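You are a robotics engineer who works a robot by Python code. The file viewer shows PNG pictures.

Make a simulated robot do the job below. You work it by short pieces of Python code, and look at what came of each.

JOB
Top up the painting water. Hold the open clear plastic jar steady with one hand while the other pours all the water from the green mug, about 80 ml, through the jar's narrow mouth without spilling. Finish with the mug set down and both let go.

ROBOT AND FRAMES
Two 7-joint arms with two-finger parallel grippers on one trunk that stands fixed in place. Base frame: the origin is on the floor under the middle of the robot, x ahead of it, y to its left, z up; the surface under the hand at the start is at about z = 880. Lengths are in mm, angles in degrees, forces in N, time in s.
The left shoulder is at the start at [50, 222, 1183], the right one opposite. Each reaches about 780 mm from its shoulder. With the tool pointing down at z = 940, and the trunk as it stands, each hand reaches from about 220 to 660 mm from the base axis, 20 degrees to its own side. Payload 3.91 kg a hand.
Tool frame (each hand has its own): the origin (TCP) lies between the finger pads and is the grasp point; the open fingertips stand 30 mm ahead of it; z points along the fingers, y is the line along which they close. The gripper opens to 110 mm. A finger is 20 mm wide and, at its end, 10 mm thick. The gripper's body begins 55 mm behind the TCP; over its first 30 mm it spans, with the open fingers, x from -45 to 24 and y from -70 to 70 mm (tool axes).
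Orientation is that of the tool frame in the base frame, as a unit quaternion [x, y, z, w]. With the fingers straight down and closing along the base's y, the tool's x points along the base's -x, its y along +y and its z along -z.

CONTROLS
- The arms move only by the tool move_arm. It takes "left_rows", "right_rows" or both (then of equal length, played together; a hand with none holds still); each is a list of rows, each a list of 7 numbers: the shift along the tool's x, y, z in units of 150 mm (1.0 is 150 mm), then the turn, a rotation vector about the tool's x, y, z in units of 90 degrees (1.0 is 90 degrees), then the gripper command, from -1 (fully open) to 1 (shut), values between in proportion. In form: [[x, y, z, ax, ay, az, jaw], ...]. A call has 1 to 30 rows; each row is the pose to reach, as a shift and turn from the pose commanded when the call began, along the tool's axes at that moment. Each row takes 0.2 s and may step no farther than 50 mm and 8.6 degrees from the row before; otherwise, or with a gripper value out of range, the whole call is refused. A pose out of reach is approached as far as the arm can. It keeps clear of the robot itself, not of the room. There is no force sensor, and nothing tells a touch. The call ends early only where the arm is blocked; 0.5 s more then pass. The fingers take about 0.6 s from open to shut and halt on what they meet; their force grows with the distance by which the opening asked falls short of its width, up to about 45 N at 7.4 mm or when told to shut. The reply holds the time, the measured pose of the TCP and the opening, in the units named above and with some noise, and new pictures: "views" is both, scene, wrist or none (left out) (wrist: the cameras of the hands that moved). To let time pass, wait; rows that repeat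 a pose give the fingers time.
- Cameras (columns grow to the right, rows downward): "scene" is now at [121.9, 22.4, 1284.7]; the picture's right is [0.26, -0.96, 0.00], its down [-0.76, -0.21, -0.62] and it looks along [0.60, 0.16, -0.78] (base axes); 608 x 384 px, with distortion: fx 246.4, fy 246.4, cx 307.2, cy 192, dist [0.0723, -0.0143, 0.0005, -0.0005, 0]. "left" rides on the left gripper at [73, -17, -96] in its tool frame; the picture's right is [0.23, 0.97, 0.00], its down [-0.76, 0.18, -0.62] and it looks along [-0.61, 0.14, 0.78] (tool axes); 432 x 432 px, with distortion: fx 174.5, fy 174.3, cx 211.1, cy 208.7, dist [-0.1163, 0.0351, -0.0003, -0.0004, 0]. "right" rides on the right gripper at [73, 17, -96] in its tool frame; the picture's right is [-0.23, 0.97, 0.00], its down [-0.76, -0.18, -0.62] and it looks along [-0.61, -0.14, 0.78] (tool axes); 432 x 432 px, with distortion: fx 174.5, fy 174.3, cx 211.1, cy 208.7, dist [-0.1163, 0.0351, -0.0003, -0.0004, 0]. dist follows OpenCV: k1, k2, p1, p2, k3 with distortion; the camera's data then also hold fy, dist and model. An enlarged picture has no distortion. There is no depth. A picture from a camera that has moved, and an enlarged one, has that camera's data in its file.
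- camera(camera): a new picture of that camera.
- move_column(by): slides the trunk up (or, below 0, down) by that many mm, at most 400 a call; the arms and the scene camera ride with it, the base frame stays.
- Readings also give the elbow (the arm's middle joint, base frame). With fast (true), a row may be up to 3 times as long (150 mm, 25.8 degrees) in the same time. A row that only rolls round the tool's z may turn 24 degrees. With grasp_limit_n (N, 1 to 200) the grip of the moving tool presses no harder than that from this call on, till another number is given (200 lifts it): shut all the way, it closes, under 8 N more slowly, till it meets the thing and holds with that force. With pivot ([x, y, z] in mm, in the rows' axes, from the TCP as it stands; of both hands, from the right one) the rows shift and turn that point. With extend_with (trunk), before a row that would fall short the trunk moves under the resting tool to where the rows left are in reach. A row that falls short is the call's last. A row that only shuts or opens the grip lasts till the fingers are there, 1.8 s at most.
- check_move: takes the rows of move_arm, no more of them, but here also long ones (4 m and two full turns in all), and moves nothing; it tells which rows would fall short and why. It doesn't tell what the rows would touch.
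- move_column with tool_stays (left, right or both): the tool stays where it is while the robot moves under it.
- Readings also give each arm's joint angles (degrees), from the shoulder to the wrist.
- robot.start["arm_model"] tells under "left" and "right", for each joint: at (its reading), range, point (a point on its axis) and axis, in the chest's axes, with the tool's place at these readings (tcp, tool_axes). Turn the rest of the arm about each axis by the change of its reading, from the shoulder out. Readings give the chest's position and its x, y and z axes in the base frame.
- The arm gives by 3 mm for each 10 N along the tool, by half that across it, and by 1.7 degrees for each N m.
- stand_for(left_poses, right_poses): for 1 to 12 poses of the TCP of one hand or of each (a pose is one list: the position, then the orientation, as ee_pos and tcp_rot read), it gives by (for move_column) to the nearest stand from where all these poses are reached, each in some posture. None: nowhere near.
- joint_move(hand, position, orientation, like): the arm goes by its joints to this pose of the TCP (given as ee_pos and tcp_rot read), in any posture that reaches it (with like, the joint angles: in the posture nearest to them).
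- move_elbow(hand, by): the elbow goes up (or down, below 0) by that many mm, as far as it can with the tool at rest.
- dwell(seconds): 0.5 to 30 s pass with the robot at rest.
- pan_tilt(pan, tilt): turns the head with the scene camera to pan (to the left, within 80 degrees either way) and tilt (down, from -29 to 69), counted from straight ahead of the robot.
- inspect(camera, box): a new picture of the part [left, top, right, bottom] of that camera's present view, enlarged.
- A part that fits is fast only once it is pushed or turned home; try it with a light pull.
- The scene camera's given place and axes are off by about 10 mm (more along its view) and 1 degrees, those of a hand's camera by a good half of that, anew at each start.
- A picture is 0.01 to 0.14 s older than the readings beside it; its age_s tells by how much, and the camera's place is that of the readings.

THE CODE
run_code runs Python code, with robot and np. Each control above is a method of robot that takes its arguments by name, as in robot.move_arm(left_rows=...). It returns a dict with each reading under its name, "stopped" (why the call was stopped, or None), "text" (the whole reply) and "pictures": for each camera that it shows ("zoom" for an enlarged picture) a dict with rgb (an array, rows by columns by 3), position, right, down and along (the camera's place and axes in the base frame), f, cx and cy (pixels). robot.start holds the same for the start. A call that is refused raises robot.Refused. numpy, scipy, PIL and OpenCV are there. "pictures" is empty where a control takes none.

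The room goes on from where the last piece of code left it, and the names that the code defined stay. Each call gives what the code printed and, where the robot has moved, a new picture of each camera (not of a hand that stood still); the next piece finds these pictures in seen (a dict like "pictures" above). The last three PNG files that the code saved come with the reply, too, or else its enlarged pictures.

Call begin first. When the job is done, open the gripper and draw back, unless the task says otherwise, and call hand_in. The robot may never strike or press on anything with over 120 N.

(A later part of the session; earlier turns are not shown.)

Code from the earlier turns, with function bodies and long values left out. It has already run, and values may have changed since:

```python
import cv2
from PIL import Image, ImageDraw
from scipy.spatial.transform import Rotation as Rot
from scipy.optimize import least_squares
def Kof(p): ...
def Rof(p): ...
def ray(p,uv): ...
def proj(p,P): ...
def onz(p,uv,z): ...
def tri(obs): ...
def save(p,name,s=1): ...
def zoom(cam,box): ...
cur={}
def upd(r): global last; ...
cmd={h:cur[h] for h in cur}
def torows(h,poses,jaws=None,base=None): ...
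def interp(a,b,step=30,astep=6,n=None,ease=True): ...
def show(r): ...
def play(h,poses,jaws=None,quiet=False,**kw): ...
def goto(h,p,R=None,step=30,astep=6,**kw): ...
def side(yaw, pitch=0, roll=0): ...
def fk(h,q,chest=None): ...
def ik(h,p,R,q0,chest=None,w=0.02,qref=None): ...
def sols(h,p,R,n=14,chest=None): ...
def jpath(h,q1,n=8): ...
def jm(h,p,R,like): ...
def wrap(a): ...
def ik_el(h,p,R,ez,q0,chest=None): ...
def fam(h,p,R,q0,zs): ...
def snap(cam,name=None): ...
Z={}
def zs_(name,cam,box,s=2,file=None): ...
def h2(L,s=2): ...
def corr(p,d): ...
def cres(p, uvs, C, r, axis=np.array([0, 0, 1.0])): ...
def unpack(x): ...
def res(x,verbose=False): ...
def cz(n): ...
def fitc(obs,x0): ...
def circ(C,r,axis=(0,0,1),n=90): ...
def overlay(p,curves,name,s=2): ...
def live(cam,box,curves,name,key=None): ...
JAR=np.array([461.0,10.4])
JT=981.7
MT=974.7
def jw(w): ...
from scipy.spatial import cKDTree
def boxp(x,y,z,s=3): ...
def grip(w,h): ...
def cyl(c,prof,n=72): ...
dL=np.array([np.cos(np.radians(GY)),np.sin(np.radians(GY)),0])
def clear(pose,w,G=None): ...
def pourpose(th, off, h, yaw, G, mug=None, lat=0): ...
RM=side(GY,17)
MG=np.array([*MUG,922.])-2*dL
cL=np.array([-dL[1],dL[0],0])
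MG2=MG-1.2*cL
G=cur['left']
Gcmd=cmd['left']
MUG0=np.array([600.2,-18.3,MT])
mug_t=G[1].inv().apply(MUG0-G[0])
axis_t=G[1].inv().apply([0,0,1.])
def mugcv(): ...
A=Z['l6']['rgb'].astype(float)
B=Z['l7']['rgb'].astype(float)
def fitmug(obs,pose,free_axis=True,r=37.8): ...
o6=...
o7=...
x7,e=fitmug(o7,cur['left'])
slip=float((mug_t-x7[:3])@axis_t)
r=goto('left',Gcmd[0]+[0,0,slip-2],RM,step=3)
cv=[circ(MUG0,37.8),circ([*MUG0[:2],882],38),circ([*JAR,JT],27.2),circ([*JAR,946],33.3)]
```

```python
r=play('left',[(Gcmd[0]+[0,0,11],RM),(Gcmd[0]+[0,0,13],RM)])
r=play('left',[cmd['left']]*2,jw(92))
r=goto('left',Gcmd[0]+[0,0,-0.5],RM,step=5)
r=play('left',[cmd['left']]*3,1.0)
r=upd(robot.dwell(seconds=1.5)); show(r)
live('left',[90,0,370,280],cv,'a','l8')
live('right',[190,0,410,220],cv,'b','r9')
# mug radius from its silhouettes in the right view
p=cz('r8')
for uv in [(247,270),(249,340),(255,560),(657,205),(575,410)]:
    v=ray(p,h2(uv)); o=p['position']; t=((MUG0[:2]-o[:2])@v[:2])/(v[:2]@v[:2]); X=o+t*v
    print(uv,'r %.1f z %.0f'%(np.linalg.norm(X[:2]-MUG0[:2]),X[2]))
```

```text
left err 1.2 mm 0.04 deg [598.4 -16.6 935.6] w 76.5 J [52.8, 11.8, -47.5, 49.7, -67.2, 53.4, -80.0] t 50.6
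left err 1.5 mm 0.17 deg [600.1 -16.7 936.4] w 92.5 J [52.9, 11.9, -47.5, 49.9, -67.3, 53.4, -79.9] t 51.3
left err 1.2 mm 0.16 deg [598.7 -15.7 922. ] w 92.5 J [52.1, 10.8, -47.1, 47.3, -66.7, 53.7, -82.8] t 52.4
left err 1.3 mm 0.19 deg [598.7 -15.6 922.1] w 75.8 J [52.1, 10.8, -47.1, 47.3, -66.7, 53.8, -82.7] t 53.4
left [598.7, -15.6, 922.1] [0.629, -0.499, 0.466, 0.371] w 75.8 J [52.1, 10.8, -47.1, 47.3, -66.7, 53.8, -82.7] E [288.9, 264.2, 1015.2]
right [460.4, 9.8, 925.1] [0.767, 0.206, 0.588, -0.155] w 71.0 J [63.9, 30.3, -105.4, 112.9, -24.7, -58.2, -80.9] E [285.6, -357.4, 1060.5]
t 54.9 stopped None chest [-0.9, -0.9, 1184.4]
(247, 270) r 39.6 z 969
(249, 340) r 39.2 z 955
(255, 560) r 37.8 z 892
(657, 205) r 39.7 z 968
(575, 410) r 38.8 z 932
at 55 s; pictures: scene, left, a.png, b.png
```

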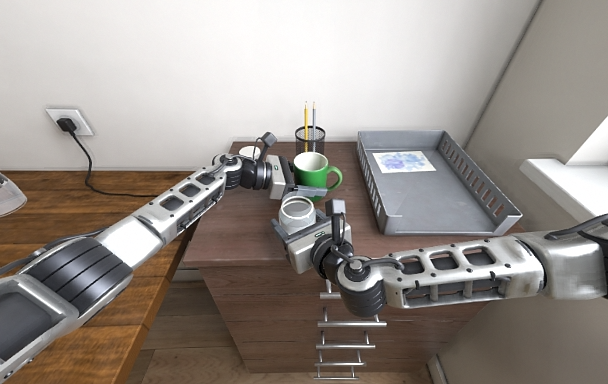

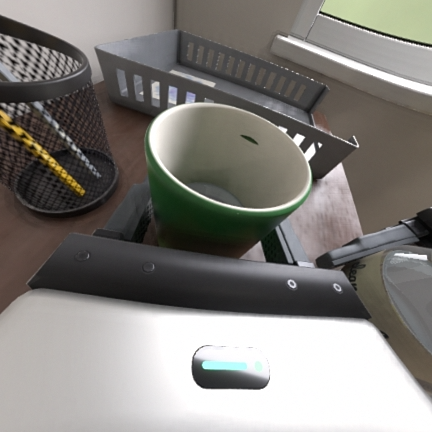

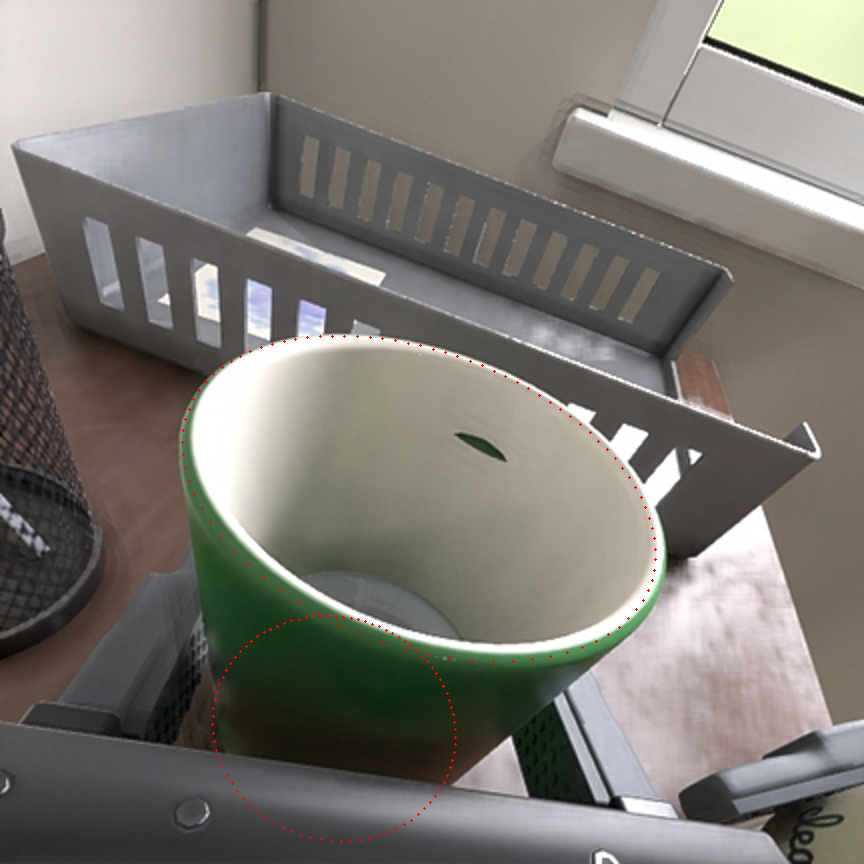

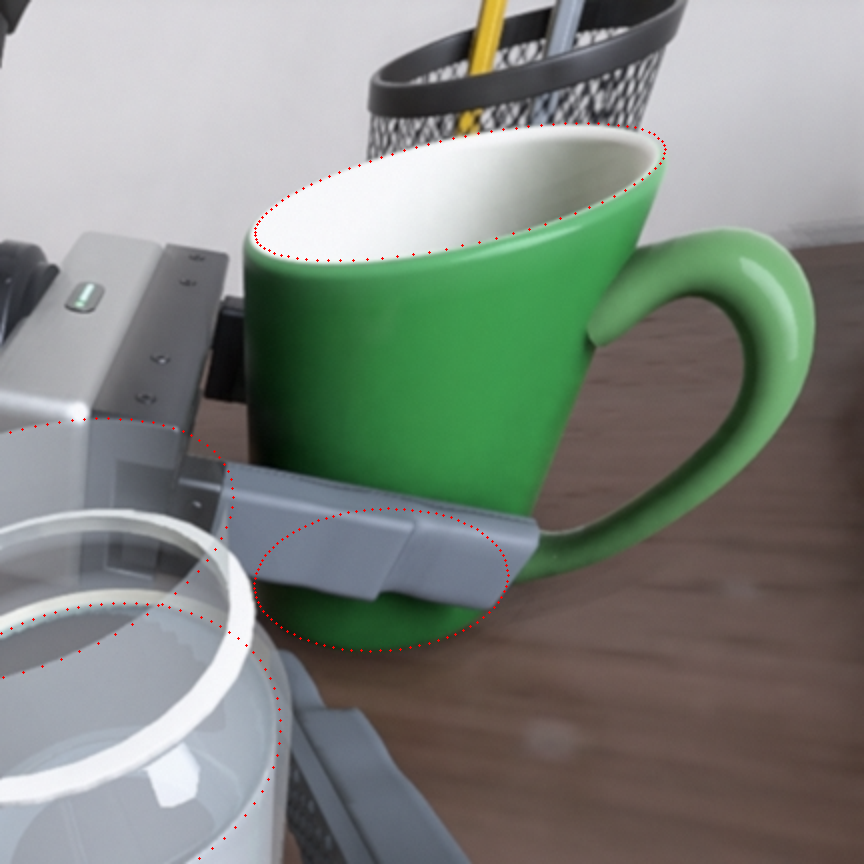

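```python
G=cur['left']; Gcmd=cmd['left']
def rimshift(a,b):
    out=[]
    for (x0,y0,x1,y1) in [(215,208,265,238),(180,300,260,335),(105,240,150,305)]:
        A=cv2.cvtColor(Z[a]['rgb'].astype(np.uint8),cv2.COLOR_RGB2GRAY);B=cv2.cvtColor(Z[b]['rgb'].astype(np.uint8),cv2.COLOR_RGB2GRAY)
        m=cv2.matchTemplate(B[y0-35:y1+35,x0-35:x1+35],A[y0:y1,x0:x1],cv2.TM_CCOEFF_NORMED);_,s,_,l=cv2.minMaxLoc(m)
        out.append((l[0]-35,l[1]-35,round(s,2)))
    return out
r=goto('left',Gcmd[0]+[0,0,12],RM,step=4)
live('left',[90,0,370,280],cv,'a','l9'); print(rimshift('l8','l9'), 'earlier',rimshift('l6','l7'))
r=upd(robot.dwell(seconds=2)); print(r['left_grip_width'],r['right_grip_width'])
live('left',[90,0,370,280],cv,'a','l10'); print(rimshift('l8','l10'))
live('right',[190,0,410,220],cv,'b','r10')
```

```text
left err 1.0 mm 0.11 deg [598.7 -15.9 933.6] w 75.8 J [52.6, 12.0, -47.6, 50.1, -67.2, 53.3, -79.9] t 56.1
[(0, 0, 1.0), (0, 0, 1.0), (0, 0, 1.0)] earlier [(-8, 24, 0.93), (-17, 26, 0.97), (-1, 34, 0.98)]
75.8 71.0
[(0, 0, 1.0), (0, 0, 1.0), (0, 0, 1.0)]
at 58 s; pictures: scene, left, a.png, b.png
```

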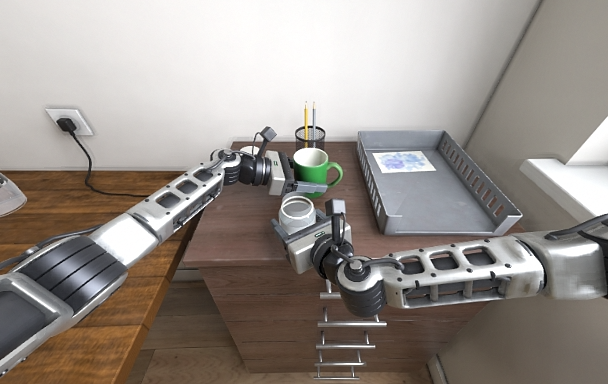

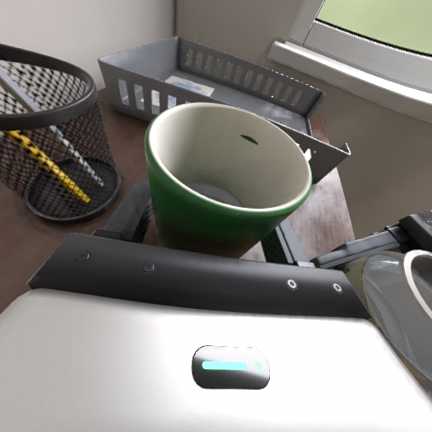

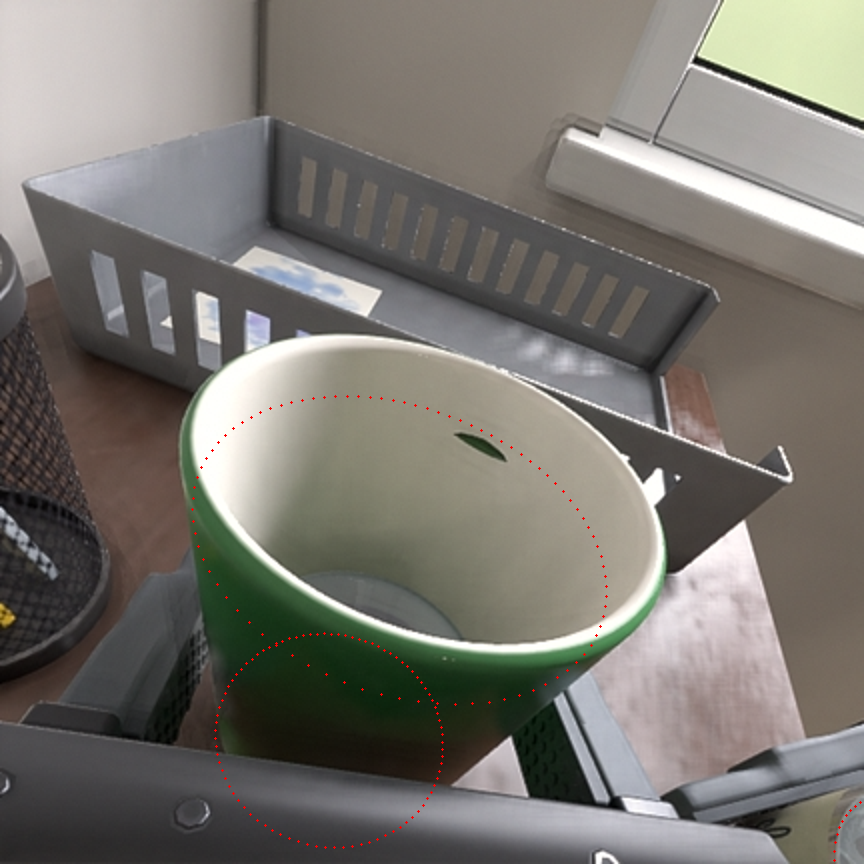

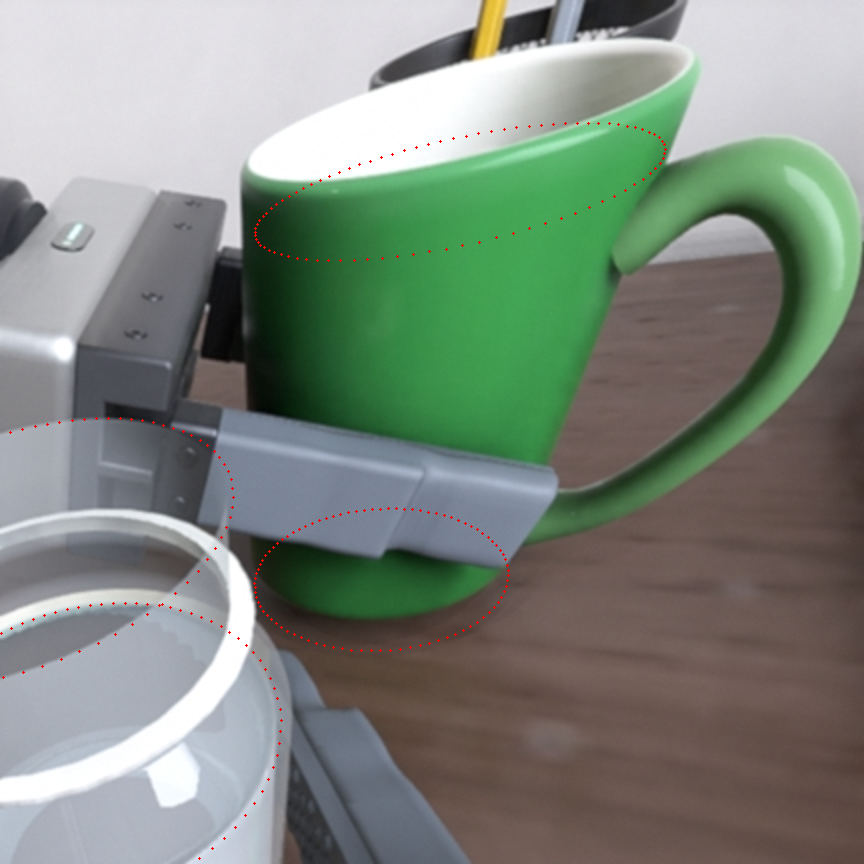

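```python
axis_t=G[1].inv().apply([0,0,1.])
o10={'r10':[(249,160),(290,124),(400,79),(520,48),(630,39),(680,47),(694,63),(660,93),(560,130),(430,164),(320,181),(265,176)]}
print(fitmug(o10,cur['left'],False))
o10l={'l10':[(192,437),(215,376),(280,341),(350,334),(450,354),(560,409),(637,480),(661,555),(633,617),(570,648),(500,654),(400,635),(300,586),(224,514)]}
print(fitmug(o10l,cur['left'],False))
x,e=fitmug({**o10,**o10l},cur['left'],False); mug_t=x[:3]; print(x,e)
JAR=np.array([460.6,10.9])
MUG1=G[0]+G[1].apply(mug_t); print('mug top at grasp',MUG1)
mugp=cyl(MUG1[:2],[(z,37.5+2.2*(z-878)/97) for z in np.linspace(878,MUG1[2],40)])
jarp=cyl(JAR,[(z,36) for z in range(880,958,3)]+[(960,34),(963,32),(966,30.5)]+[(z,28) for z in (969,972,975,978,982)]);TJ=cKDTree(jarp)
GG=(G[0],RM); PY=-80
TH=[0,30,50,58,66,74,82,90,100,112];OFF=[62,38,20,14,9,9,9,9,8,7];HH=[55,42,28,23,18,15,13,12,12,12]
def PP(th,doff=0,dh=0,lat=0): return pourpose(th,np.interp(th,TH,OFF)+doff,np.interp(th,TH,HH)+dh,PY,GG,MUG1,lat)
for th in TH: print(th,PP(th)[0].round(0),clear(PP(th),76,GG))
up=(Gcmd[0]+[-8,4,68],RM)
print(robot.check_move(left_rows=torows('left',[up,PP(0)]+[PP(t) for t in range(5,115,5)]))['text'])
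r=goto('left',*up,step=14)
r=goto('left',*PP(0),step=12); show(r)
live('left',[90,0,370,280],mugcv(),'a','l11'); print(rimshift('l8','l11'))
```

```text
(array([ 51.45,   1.27, -14.34,  -0.06,   0.07]), np.float64(2.0883948472016747))
(array([ 52.69,   0.36, -12.83,  -0.07,   0.08]), np.float64(2.2577564854598404))
[ 52.06   0.51 -12.69  -0.1    0.15] 5.36569614701346
mug top at grasp [598.95 -18.57 975.61]
0 [559.  31. 983.] fing j16 r39 p79 t87| body j38 r37 p119 t78| cam j117 r155 p167 t183| wrist j87 r79 p168 t77| mug j26 r28 p96 t61| handle j50 r39 p131 t73|
30 [557.  31. 997.] fing j17 r38 p86 t79| body j27 r40 p131 t60| cam j97 r114 p207 t182| wrist j76 r82 p178 t69| mug j29 r49 p83 t61| handle j54 r54 p116 t72|
50 [ 544.   29. 1005.] fing j12 r39 p111 t76| body j22 r36 p153 t56| cam j79 r78 p237 t170| wrist j65 r76 p191 t70| mug j15 r53 p93 t69| handle j41 r58 p118 t78|
58 [ 539.   28. 1009.] fing j11 r41 p124 t78| body j19 r35 p165 t57| cam j74 r68 p249 t165| wrist j62 r73 p199 t74| mug j11 r54 p100 t75| handle j36 r58 p120 t83|
66 [ 532.   27. 1013.] fing j10 r42 p136 t80| body j16 r33 p174 t60| cam j68 r64 p260 t159| wrist j60 r69 p208 t78| mug j7 r56 p108 t82| handle j32 r55 p123 t89|
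74 [ 530.   26. 1019.] fing j14 r46 p147 t85| body j16 r34 p179 t66| cam j65 r63 p266 t155| wrist j58 r65 p212 t85| mug j8 r60 p113 t92| handle j31 r54 p122 t97|
82 [ 526.   25. 1025.] fing j18 r49 p145 t92| body j17 r34 p182 t74| cam j62 r56 p269 t150| wrist j57 r61 p214 t94| mug j9 r57 p117 t104| handle j31 r54 p123 t107|
90 [ 522.   25. 1032.] fing j21 r55 p144 t100| body j19 r36 p181 t84| cam j59 r48 p272 t146| wrist j55 r57 p214 t104| mug j11 r51 p122 t114| handle j31 r54 p124 t118|
100 [ 513.   23. 1041.] fing j22 r60 p146 t105| body j22 r40 p179 t85| cam j57 r41 p276 t130| wrist j53 r53 p215 t92| mug j14 r41 p130 t114| handle j31 r54 p130 t119|
112 [ 502.   21. 1049.] fing j24 r66 p152 t111| body j26 r45 p179 t87| cam j54 r29 p281 t109| wrist j51 r49 p220 t79| mug j17 r28 p144 t114| handle j32 r52 p141 t121|
every row is in reach
left err 1.5 mm 0.14 deg [590.7 -11.4 988.9] w 75.8 J [55.1, 17.4, -49.5, 62.0, -69.4, 51.6, -67.8] t 59.9
left err 2.2 mm 0.42 deg [557.2  30.  983.7] w 75.8 J [50.3, 26.0, -47.7, 71.8, -66.9, 54.9, -68.4] t 61.4
left [557.2, 30.0, 983.7] [0.618, -0.516, 0.454, 0.38] w 75.8 J [50.3, 26.0, -47.7, 71.8, -66.9, 54.9, -68.4] E [266.9, 338.2, 1022.0]
right [460.5, 9.8, 925.1] [0.766, 0.205, 0.589, -0.155] w 71.0 J [63.9, 30.3, -105.4, 112.9, -24.7, -58.2, -80.9] E [285.6, -357.4, 1060.5]
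t 61.4 stopped None chest [-0.7, -0.8, 1184.4]
[(0, 0, 1.0), (0, 0, 1.0), (-1, -1, 1.0)]
at 61 s; pictures: scene, left, a.png
```

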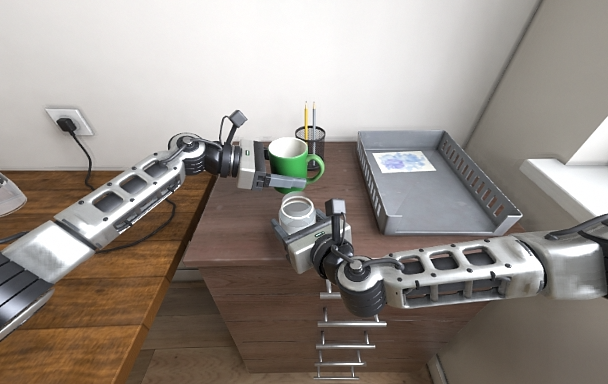

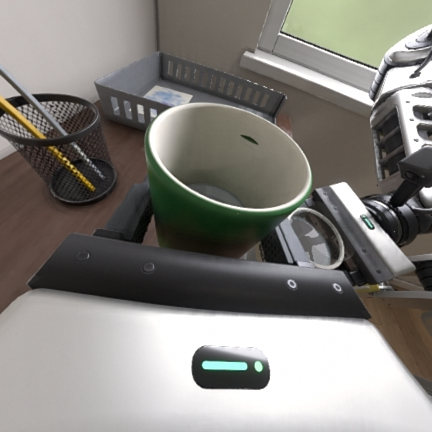

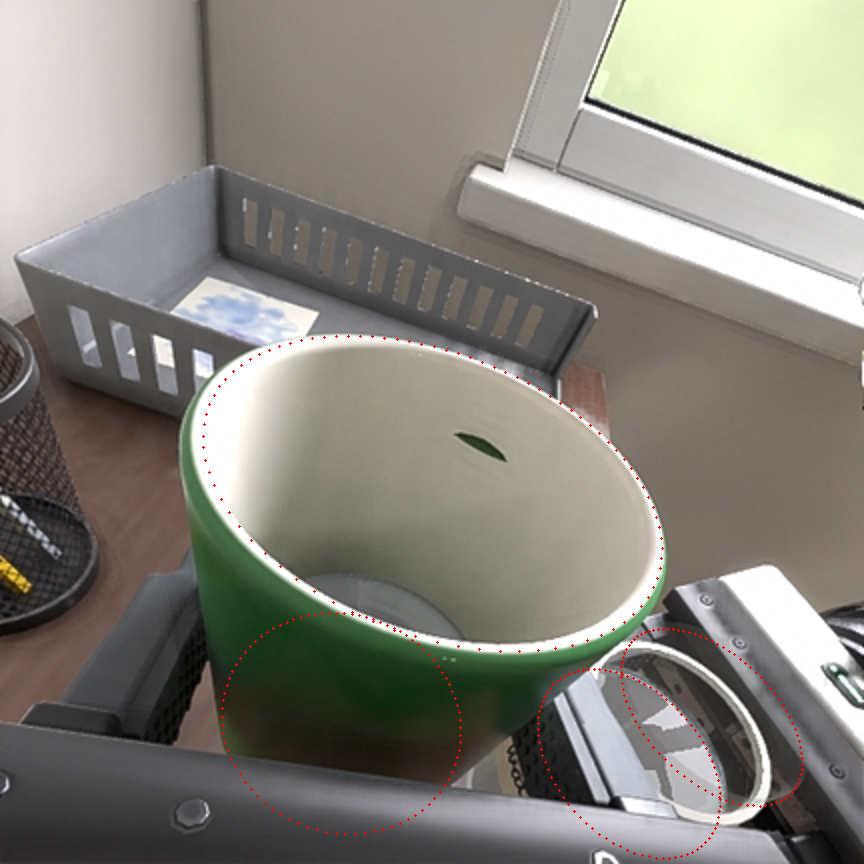

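```python
def ramp(a,b,n):
    t=np.arange(1,n+1)/n; return a+(b-a)*(0.4*t+0.6*(0.5-0.5*np.cos(np.pi*t)))
r=play('left',[PP(t) for t in ramp(0,48,20)]); show(r)
def lipinfo():
    p,R=cur['left'];c=p+R.apply(mug_t);a=R.apply(axis_t);cc=circ(c,38,a,721);L=cc[np.argmin(cc[:,2])]
    print('tilt %.1f'%np.degrees(np.arccos(a[2])),'lip rel jar top',(L-np.r_[JAR,JT]).round(1)); return L
lipinfo()
live('left',[90,0,370,280],mugcv(),'a','l12'); print(rimshift('l8','l12'))
live('scene',[255,150,345,240],mugcv(),'b','s12')
live('right',[100,0,340,240],mugcv(),'c','r12')
```

```text
left err 1.7 mm 0.31 deg [ 546.    28.2 1002.3] w 75.8 J [41.0, 29.6, -43.0, 88.5, -78.8, 38.4, -102.6] t 65.7
left [546.0, 28.2, 1002.3] [-0.409, 0.656, -0.626, -0.1] w 75.8 J [41.0, 29.6, -43.0, 88.5, -78.8, 38.4, -102.6] E [237.5, 354.4, 993.5]
right [460.5, 9.8, 925.1] [0.766, 0.205, 0.589, -0.155] w 71.0 J [63.9, 30.3, -105.4, 112.9, -24.7, -58.2, -81.0] E [285.6, -357.4, 1060.5]
t 65.7 stopped None chest [-0.7, -0.9, 1184.4]
tilt 47.8 lip rel jar top [21.5  2.8 28.1]
[(0, 0, 0.97), (0, 0, 0.97), (-3, -2, 0.76)]
at 66 s; pictures: scene, left, a.png, b.png, c.png
```

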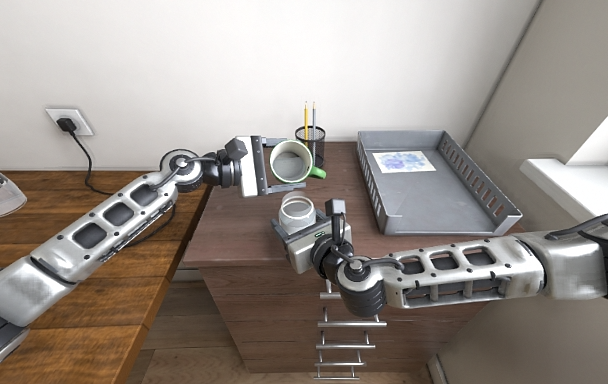

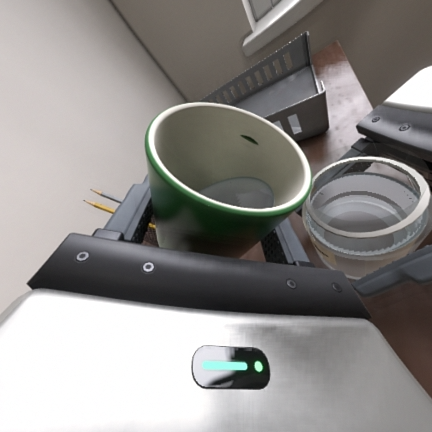

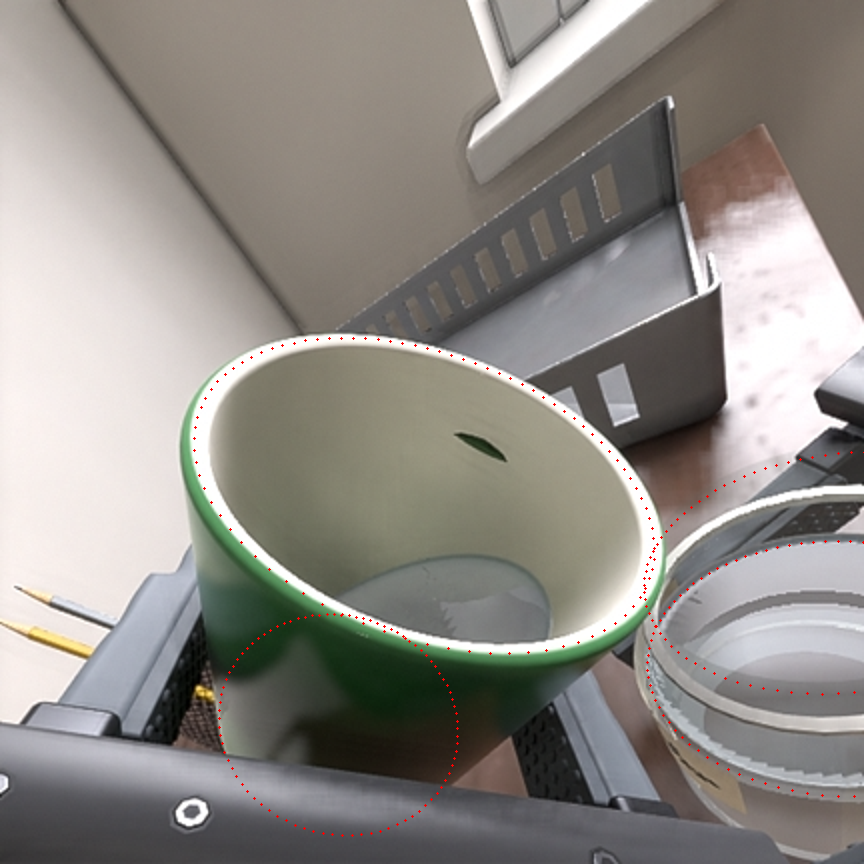

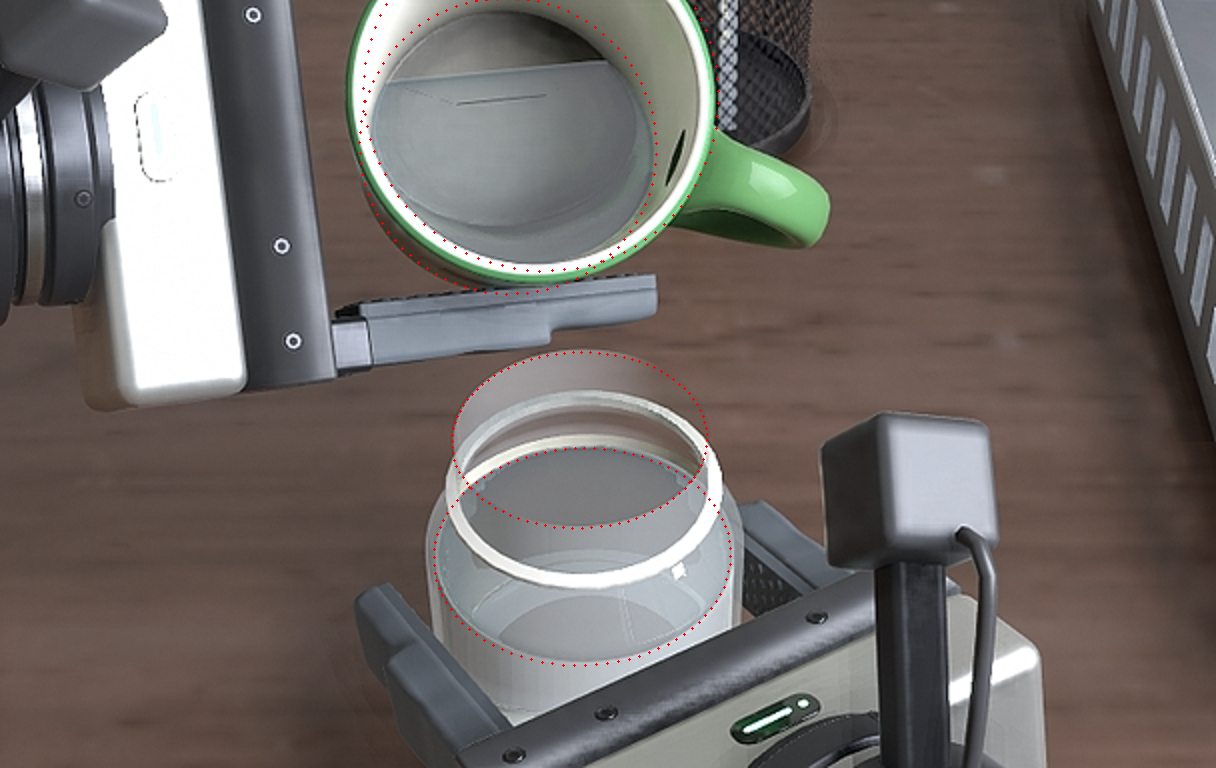

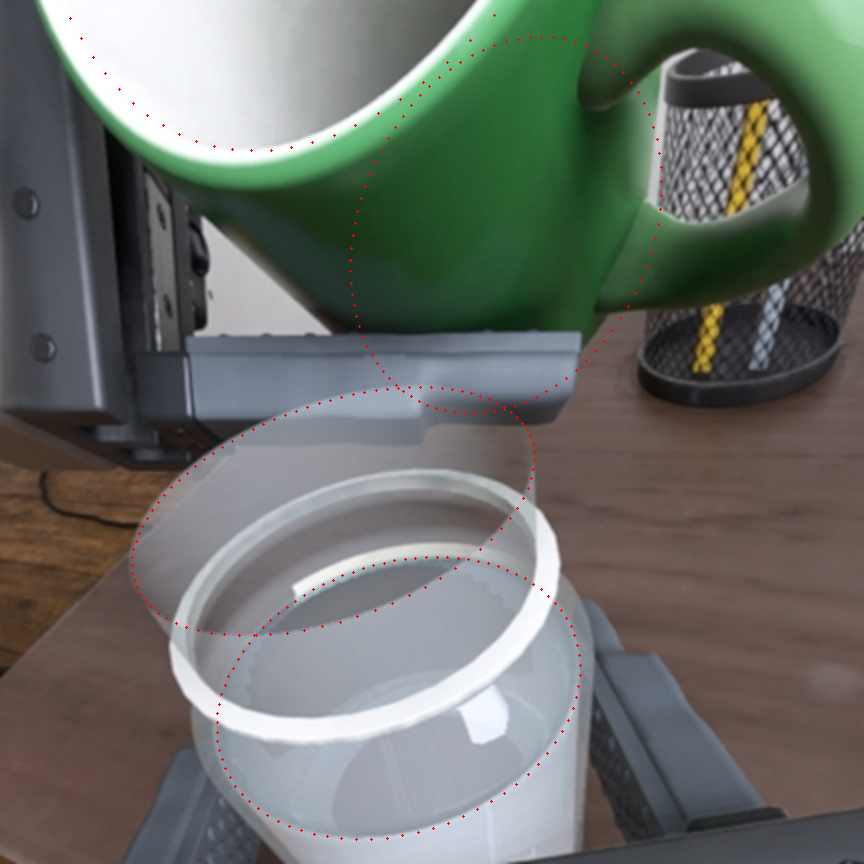

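```python
from scipy.optimize import brentq
p_,R_=cur['left'];c_=p_+R_.apply(mug_t);a_=R_.apply(axis_t)
HI=90.;rin=lambda d:35.8-2.2*d/97
def hitwall(p,uv):
    v=ray(p,uv);o=p['position'];ts=np.arange(30,500,0.1);X=o+np.outer(ts,v);d=(c_-X)@a_;rr=np.linalg.norm(X-c_+np.outer(d,a_),axis=1)
    ins=np.where((d>0)&(d<HI)&(rr<rin(d)))[0];return X[ins[-1]],d[ins[-1]]
for uv in [(345,595),(400,566),(470,555),(520,570),(548,605)]: print('left',*hitwall(cz('l12'),h2(uv)))
for uv in [(385,82),(500,70),(608,62),(371,130),(650,150)]: print('scene',*hitwall(cz('s12'),h2(uv)))
gx,gy,gd=np.meshgrid(np.arange(-36,36,0.7),np.arange(-36,36,0.7),np.arange(0.35,HI,0.7),indexing='ij');m=np.hypot(gx,gy)<rin(gd);gx,gd=gx[m],gd[m]
def vol(th,below=0): # ml held with the level `below` mm under the inner lip
    t=np.radians(th);z=-gd*np.cos(t)-(gx-35.8)*np.sin(t);return (z<-below).sum()*0.343/1000
Lin=circ(c_,35.8,a_,361)[:,2].min();print('inner lip z',Lin)
print([(b,round(vol(47.8,b))) for b in (18,20,22,24,26,28)])
print([(t,round(vol(t))) for t in (60,63,66,69,72,75,78,81,84,87,90)])
```

```text
left [573.08  -4.01 990.47] 76.94324896336136
left [550.73  -7.95 992.31] 58.88628455742469
left [526.93  -4.4  992.36] 41.97016076116045
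left [512.54   4.86 992.02] 32.92889241327494
left [505.15  17.38 992.5 ] 28.874915401540033
scene [ 545.87   56.78 1014.78] 48.807274566415174
scene [ 549.28   30.12 1015.78] 47.09874763955941
scene [ 550.97    4.83 1016.83] 44.29186801643115
Traceback (most recent call last):
  File "code34", line 9, in <module>
    for uv in [(385,82),(500,70),(608,62),(371,130),(650,150)]: print('scene',*hitwall(cz('s12'),h2(uv)))
                                                                               ~~~~~~~^^^^^^^^^^^^^^^^^^
  File "code34", line 7, in hitwall
    ins=np.where((d>0)&(d<HI)&(rr<rin(d)))[0];return X[ins[-1]],d[ins[-1]]
                                                       ~~~^^^^
IndexError: index -1 is out of bounds for axis 0 with size 0
at 66 s; pictures: none, as the robot has not moved
```

```python
for uv in [(385,82),(500,70),(608,62)]:
    X=onz(cz('s12'),h2(uv),992.3); print('depth of bottom',(c_-X)@a_)
gx,gy,gd=np.meshgrid(np.arange(-36,36,0.7),np.arange(-36,36,0.7),np.arange(0.35,HI,0.7),indexing='ij');m=np.hypot(gx,gy)<rin(gd);gx,gd=gx[m],gd[m]
def vol(th,below=0):
    t=np.radians(th);z=-gd*np.cos(t)-(gx-35.8)*np.sin(t);return (z<-below).sum()*0.343/1000
Lin=circ(c_,35.8,a_,361)[:,2].min();print('inner lip z',Lin,'level below',Lin-992.3)
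print([(b,round(vol(47.8,b))) for b in (16,18,20,22,24,26,28)])
print([(t,round(vol(t))) for t in (60,63,66,69,72,75,78,81,84,87,90)])
```

```text
depth of bottom 88.77541972921273
depth of bottom 88.8444564141877
depth of bottom 87.8146530865667
inner lip z 1011.3851532117969 level below 19.085153211796978
[(16, 101), (18, 91), (20, 82), (22, 73), (24, 64), (26, 56), (28, 49)]
[(60, 116), (63, 98), (66, 82), (69, 66), (72, 52), (75, 39), (78, 27), (81, 16), (84, 8), (87, 2), (90, 0)]
at 66 s; pictures: none, as the robot has not moved
```

```python
TH=[0,30,50,59,66,74,82,90,100,112];OFF=[62,38,20,9,7,7,7,7,6,5];HH=[55,42,28,22,17.5,14.5,12.5,12,12,12]
for th in (55,59,63,66,70,74,82,90,108): print(th,PP(th)[0].round(0),clear(PP(th),76,GG)[:140])
r=play('left',[PP(t) for t in ramp(48,59,9)]); show(r); lipinfo()
def mugcv2():
    p,R=cur['left'];c=p+R.apply(mug_t);a=R.apply(axis_t)
    return [circ(c,37.8,a),circ([*JAR,JT],27.2),circ([*JAR,946],33.3)]
live('left',[200,60,430,290],mugcv2(),'a','l13'); live('left',[90,0,370,280],[],'x','l13b'); print(rimshift('l8','l13b'))
import os; os.remove('x.png')
live('scene',[245,150,355,240],mugcv2(),'b','s13')
live('right',[100,0,340,240],mugcv2(),'c','r13')
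```

```text
55 [ 539.   28. 1007.] fing j9 r39 p121 t77| body j19 r34 p162 t56| cam j75 r70 p246 t167| wrist j63 r74 p197 t72| mug j11 r52 p99 t73| handle j37 r56 p121 t81|
59 [ 534.   27. 1009.] fing j6 r39 p129 t78| body j17 r32 p169 t57| cam j72 r66 p254 t164| wrist j62 r72 p203 t74| mug j8 r52 p105 t76| handle j33 r55 p125 t83|
63 [ 532.   26. 1011.] fing j7 r40 p134 t79| body j16 r32 p173 t58| cam j70 r64 p258 t161| wrist j61 r70 p206 t76| mug j7 r54 p108 t79| handle j32 r55 p125 t86|
66 [ 531.   26. 1013.] fing j8 r41 p138 t80| body j16 r32 p176 t60| cam j68 r64 p261 t159| wrist j60 r67 p209 t77| mug j6 r55 p110 t82| handle j31 r53 p125 t88|
70 [ 529.   26. 1016.] fing j10 r43 p143 t82| body j16 r33 p178 t63| cam j66 r63 p265 t156| wrist j60 r65 p211 t81| mug j7 r57 p112 t87| handle j31 r53 p124 t92|
74 [ 528.   26. 1018.] fing j12 r45 p148 t85| body j16 r33 p181 t66| cam j64 r63 p267 t154| wrist j59 r64 p213 t85| mug j7 r59 p115 t92| handle j30 r52 p124 t96|
82 [ 524.   25. 1025.] fing j16 r49 p147 t91| body j17 r33 p183 t74| cam j62 r55 p271 t150| wrist j58 r60 p215 t93| mug j8 r55 p119 t103| handle j30 r52 p125 t106|
90 [ 520.   24. 1032.] fing j19 r54 p146 t100| body j19 r36 p183 t84| cam j60 r47 p274 t146| wrist j56 r57 p215 t104| mug j11 r49 p124 t114| handle j30 r52 p126 t1
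108 [ 504.   22. 1047.] fing j22 r63 p151 t109| body j24 r43 p180 t86| cam j55 r34 p281 t116| wrist j52 r51 p219 t83| mug j17 r30 p141 t114| handle j31 r52 p139 t12
left err 1.0 mm 0.29 deg [ 532.9   27.1 1009.7] w 75.8 J [37.7, 30.5, -41.8, 93.4, -81.3, 34.3, -111.1] t 67.8
left [532.9, 27.1, 1009.7] [-0.349, 0.673, -0.652, -0.028] w 75.8 J [37.7, 30.5, -41.8, 93.4, -81.3, 34.3, -111.1] E [222.5, 362.7, 985.2]
right [460.6, 9.8, 925.1] [0.766, 0.206, 0.588, -0.156] w 71.0 J [63.9, 30.3, -105.4, 112.9, -24.7, -58.2, -81.0] E [285.6, -357.4, 1060.5]
t 67.8 stopped None chest [-0.7, -0.9, 1184.4]
tilt 59.1 lip rel jar top [ 8.3  1.5 22.5]
[(0, 0, 0.96), (0, 0, 0.96), (-3, -1, 0.7)]
at 68 s; pictures: scene, left, a.png, b.png, c.png
```

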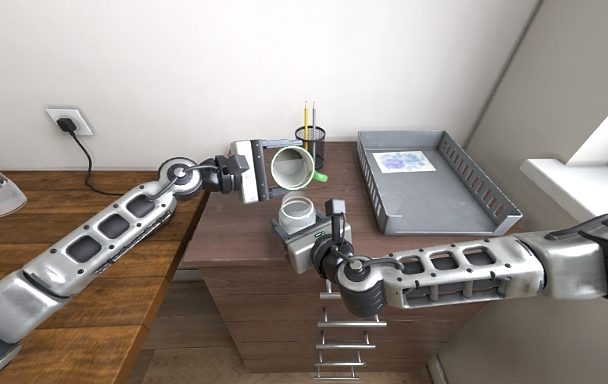

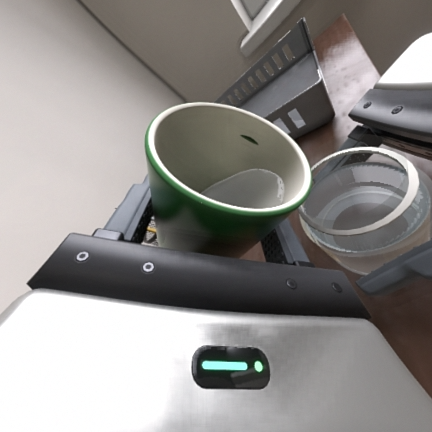

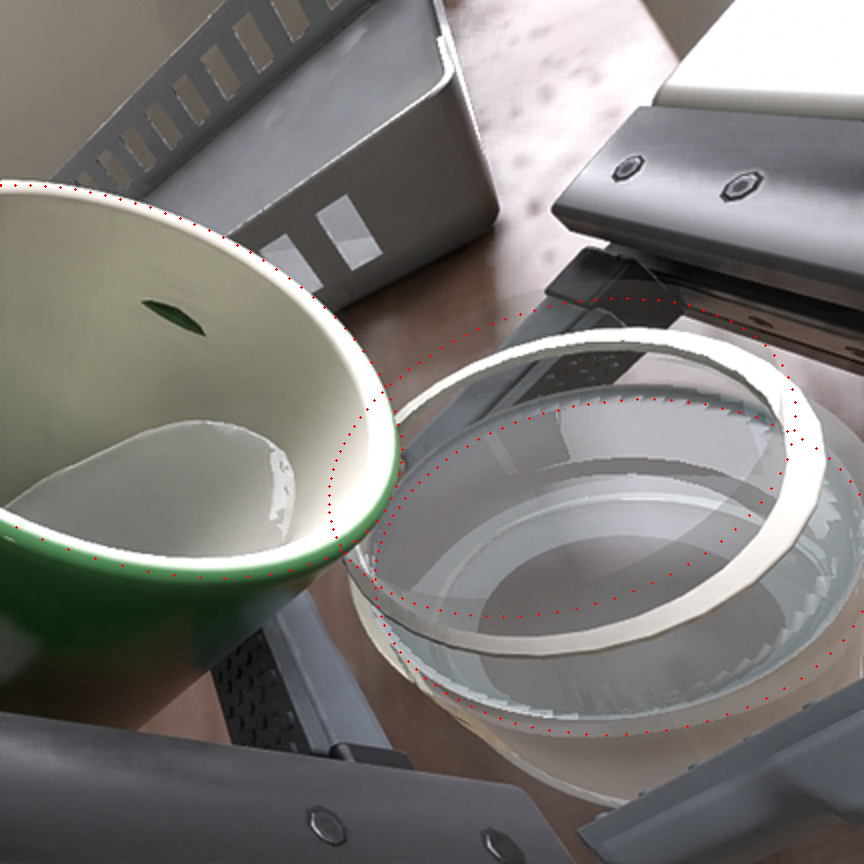

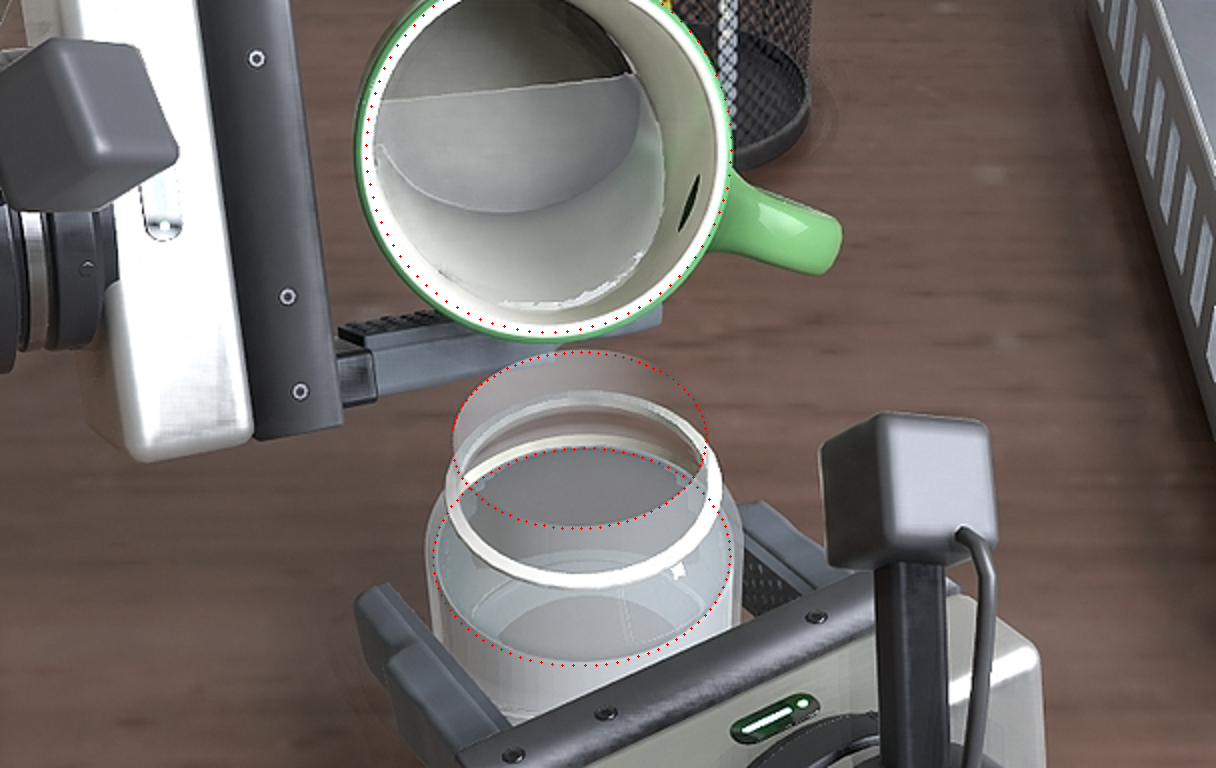

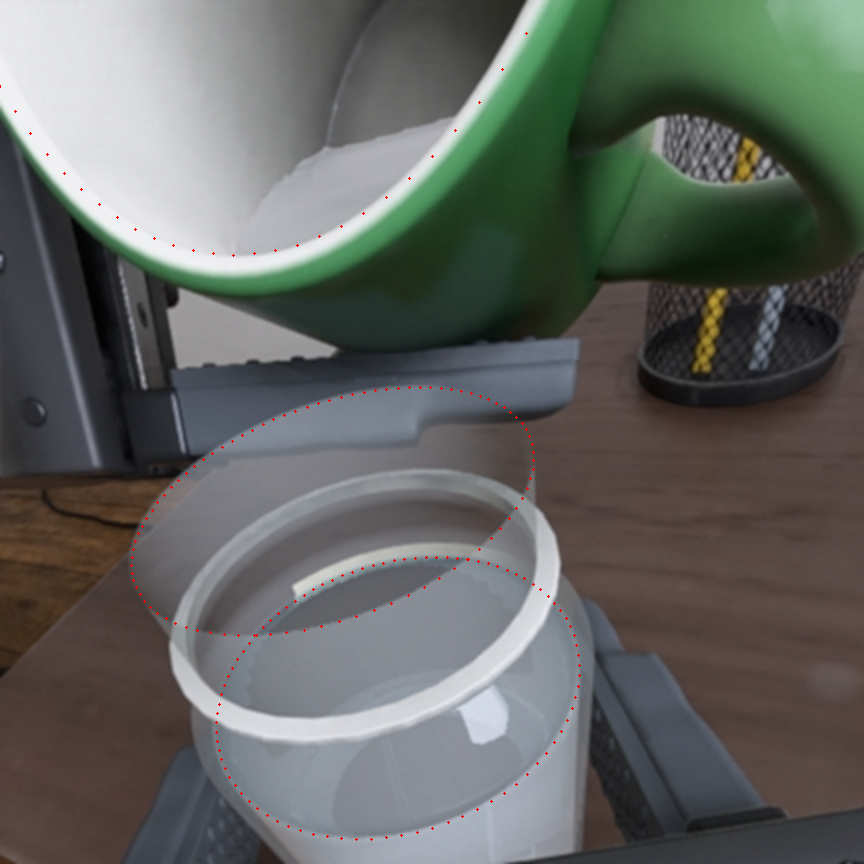

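```python
ths=[60.5,62.6,64.7,66.4,67.7,68.6,69.4,70.2,71,71.8,72.6,73.4,74.3,75.2,76.1,77.1,78.2,79.3,80.5,81.8,83.2,84.8,86.6,88.6,90.8,93,95.3,97.5,99,100]
poses=[PP(t,dh=1) for t in ths]
ck=robot.check_move(left_rows=torows('left',poses))['text']; print(ck)
assert ck.startswith('every row')
r=play('left',poses,views='both'); show(r); lipinfo()
live('left',[200,60,430,290],[],'a','l14')
live('scene',[245,150,355,240],[],'b','s14')
live('right',[100,0,340,240],[],'c','r14')
```

```text
every row is in reach
left err 1.7 mm 0.27 deg [ 512.4   21.5 1042. ] w 75.8 J [28.6, 26.6, -33.1, 100.1, -79.0, 30.6, -156.5] t 74.6
left [512.4, 21.5, 1042.0] [0.105, -0.68, 0.689, -0.226] w 75.8 J [28.6, 26.6, -33.1, 100.1, -79.0, 30.6, -156.5] E [194.5, 346.9, 954.9]
right [460.6, 9.8, 925.1] [0.767, 0.205, 0.588, -0.155] w 71.1 J [63.9, 30.3, -105.4, 112.9, -24.7, -58.2, -81.0] E [285.6, -357.4, 1060.5]
t 74.6 stopped None chest [-0.7, -0.9, 1184.4]
tilt 99.9 lip rel jar top [ 7.  -0.7 13.2]
at 75 s; pictures: scene, left, a.png, b.png, c.png
```

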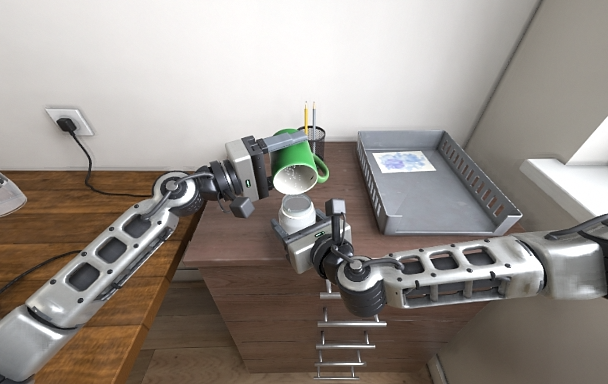

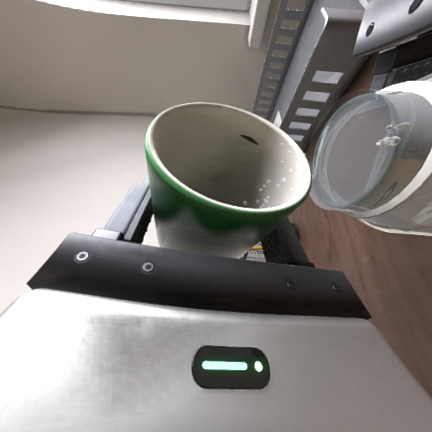

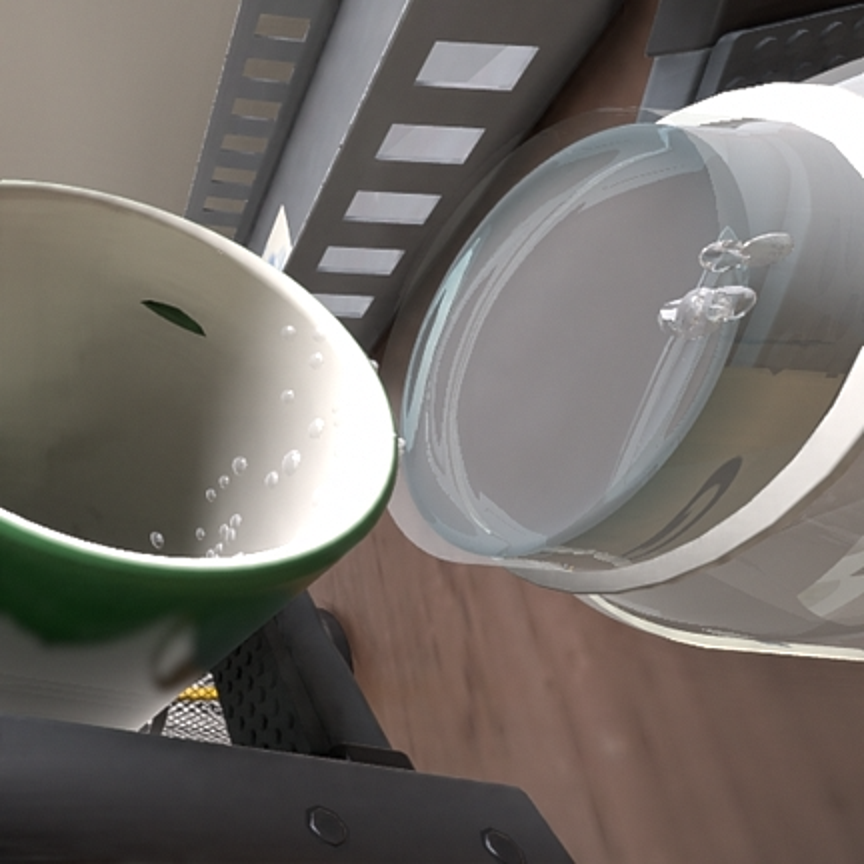

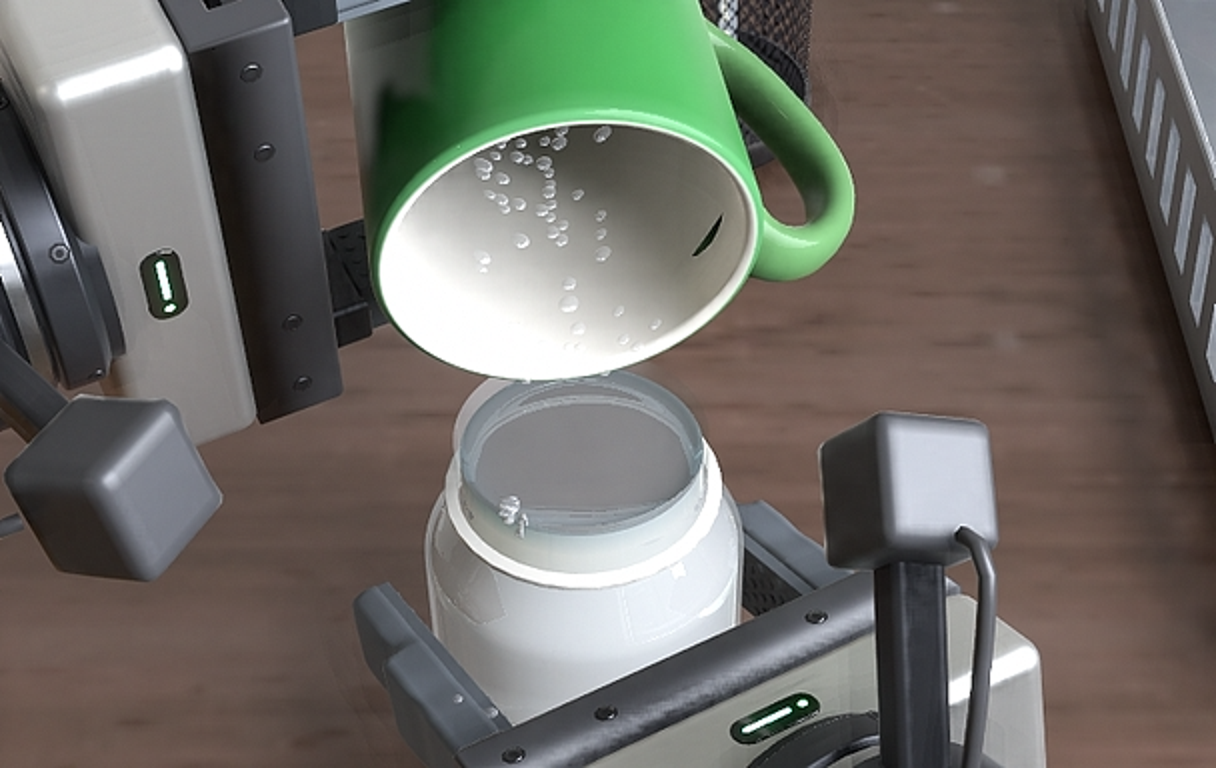

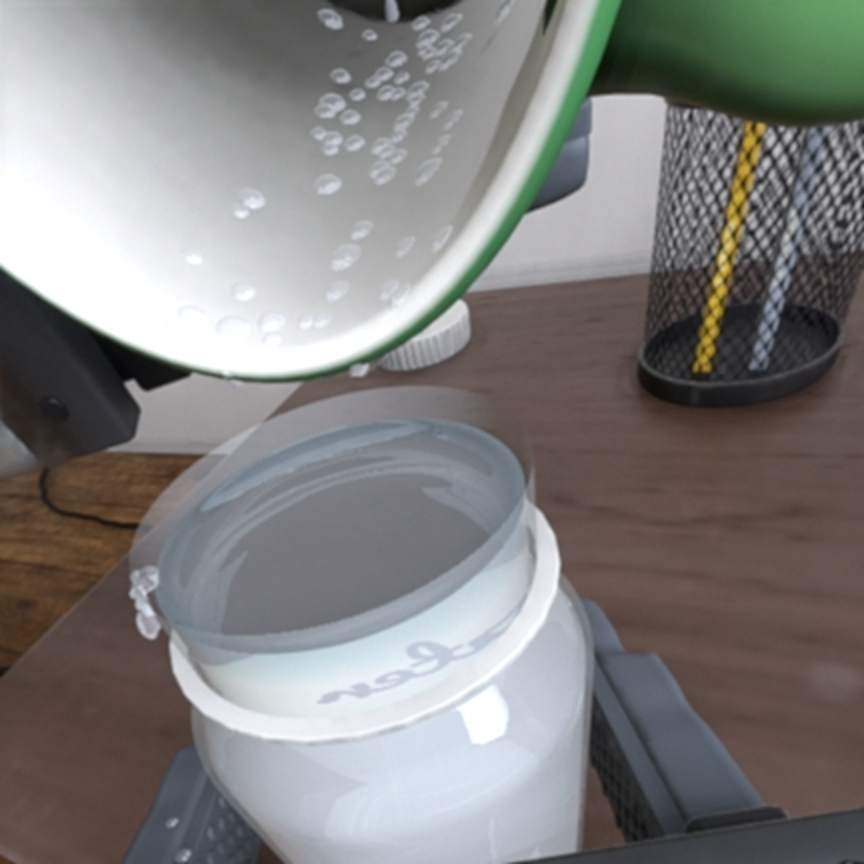

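```python
poses=[PP(t,dh=1,doff=1) for t in ramp(100,109,6)]
ck=robot.check_move(left_rows=torows('left',poses))['text']; print(ck)
r=play('left',poses); lipinfo()
r=upd(robot.dwell(seconds=5)); show(r)
live('right',[100,0,340,240],[],'c','r15')
live('scene',[245,160,365,280],[],'b','s15')
```

```text
every row is in reach
left err 1.9 mm 0.37 deg [ 503.6   20.2 1049.8] w 75.8 J [26.6, 25.3, -31.0, 101.6, -78.0, 31.4, -167.1] t 76.2
tilt 108.9 lip rel jar top [ 6.  -0.6 14.4]
left [504.0, 20.3, 1049.4] [0.049, -0.672, 0.684, -0.28] w 75.8 J [26.6, 25.3, -31.0, 101.5, -77.9, 31.5, -167.3] E [186.2, 339.6, 947.2]
right [460.6, 9.8, 925.1] [0.767, 0.205, 0.588, -0.155] w 71.1 J [63.9, 30.3, -105.4, 112.9, -24.7, -58.2, -81.0] E [285.6, -357.4, 1060.5]
t 81.2 stopped None chest [-0.7, -0.9, 1184.4]
at 81 s; pictures: scene, left, c.png, b.png
```

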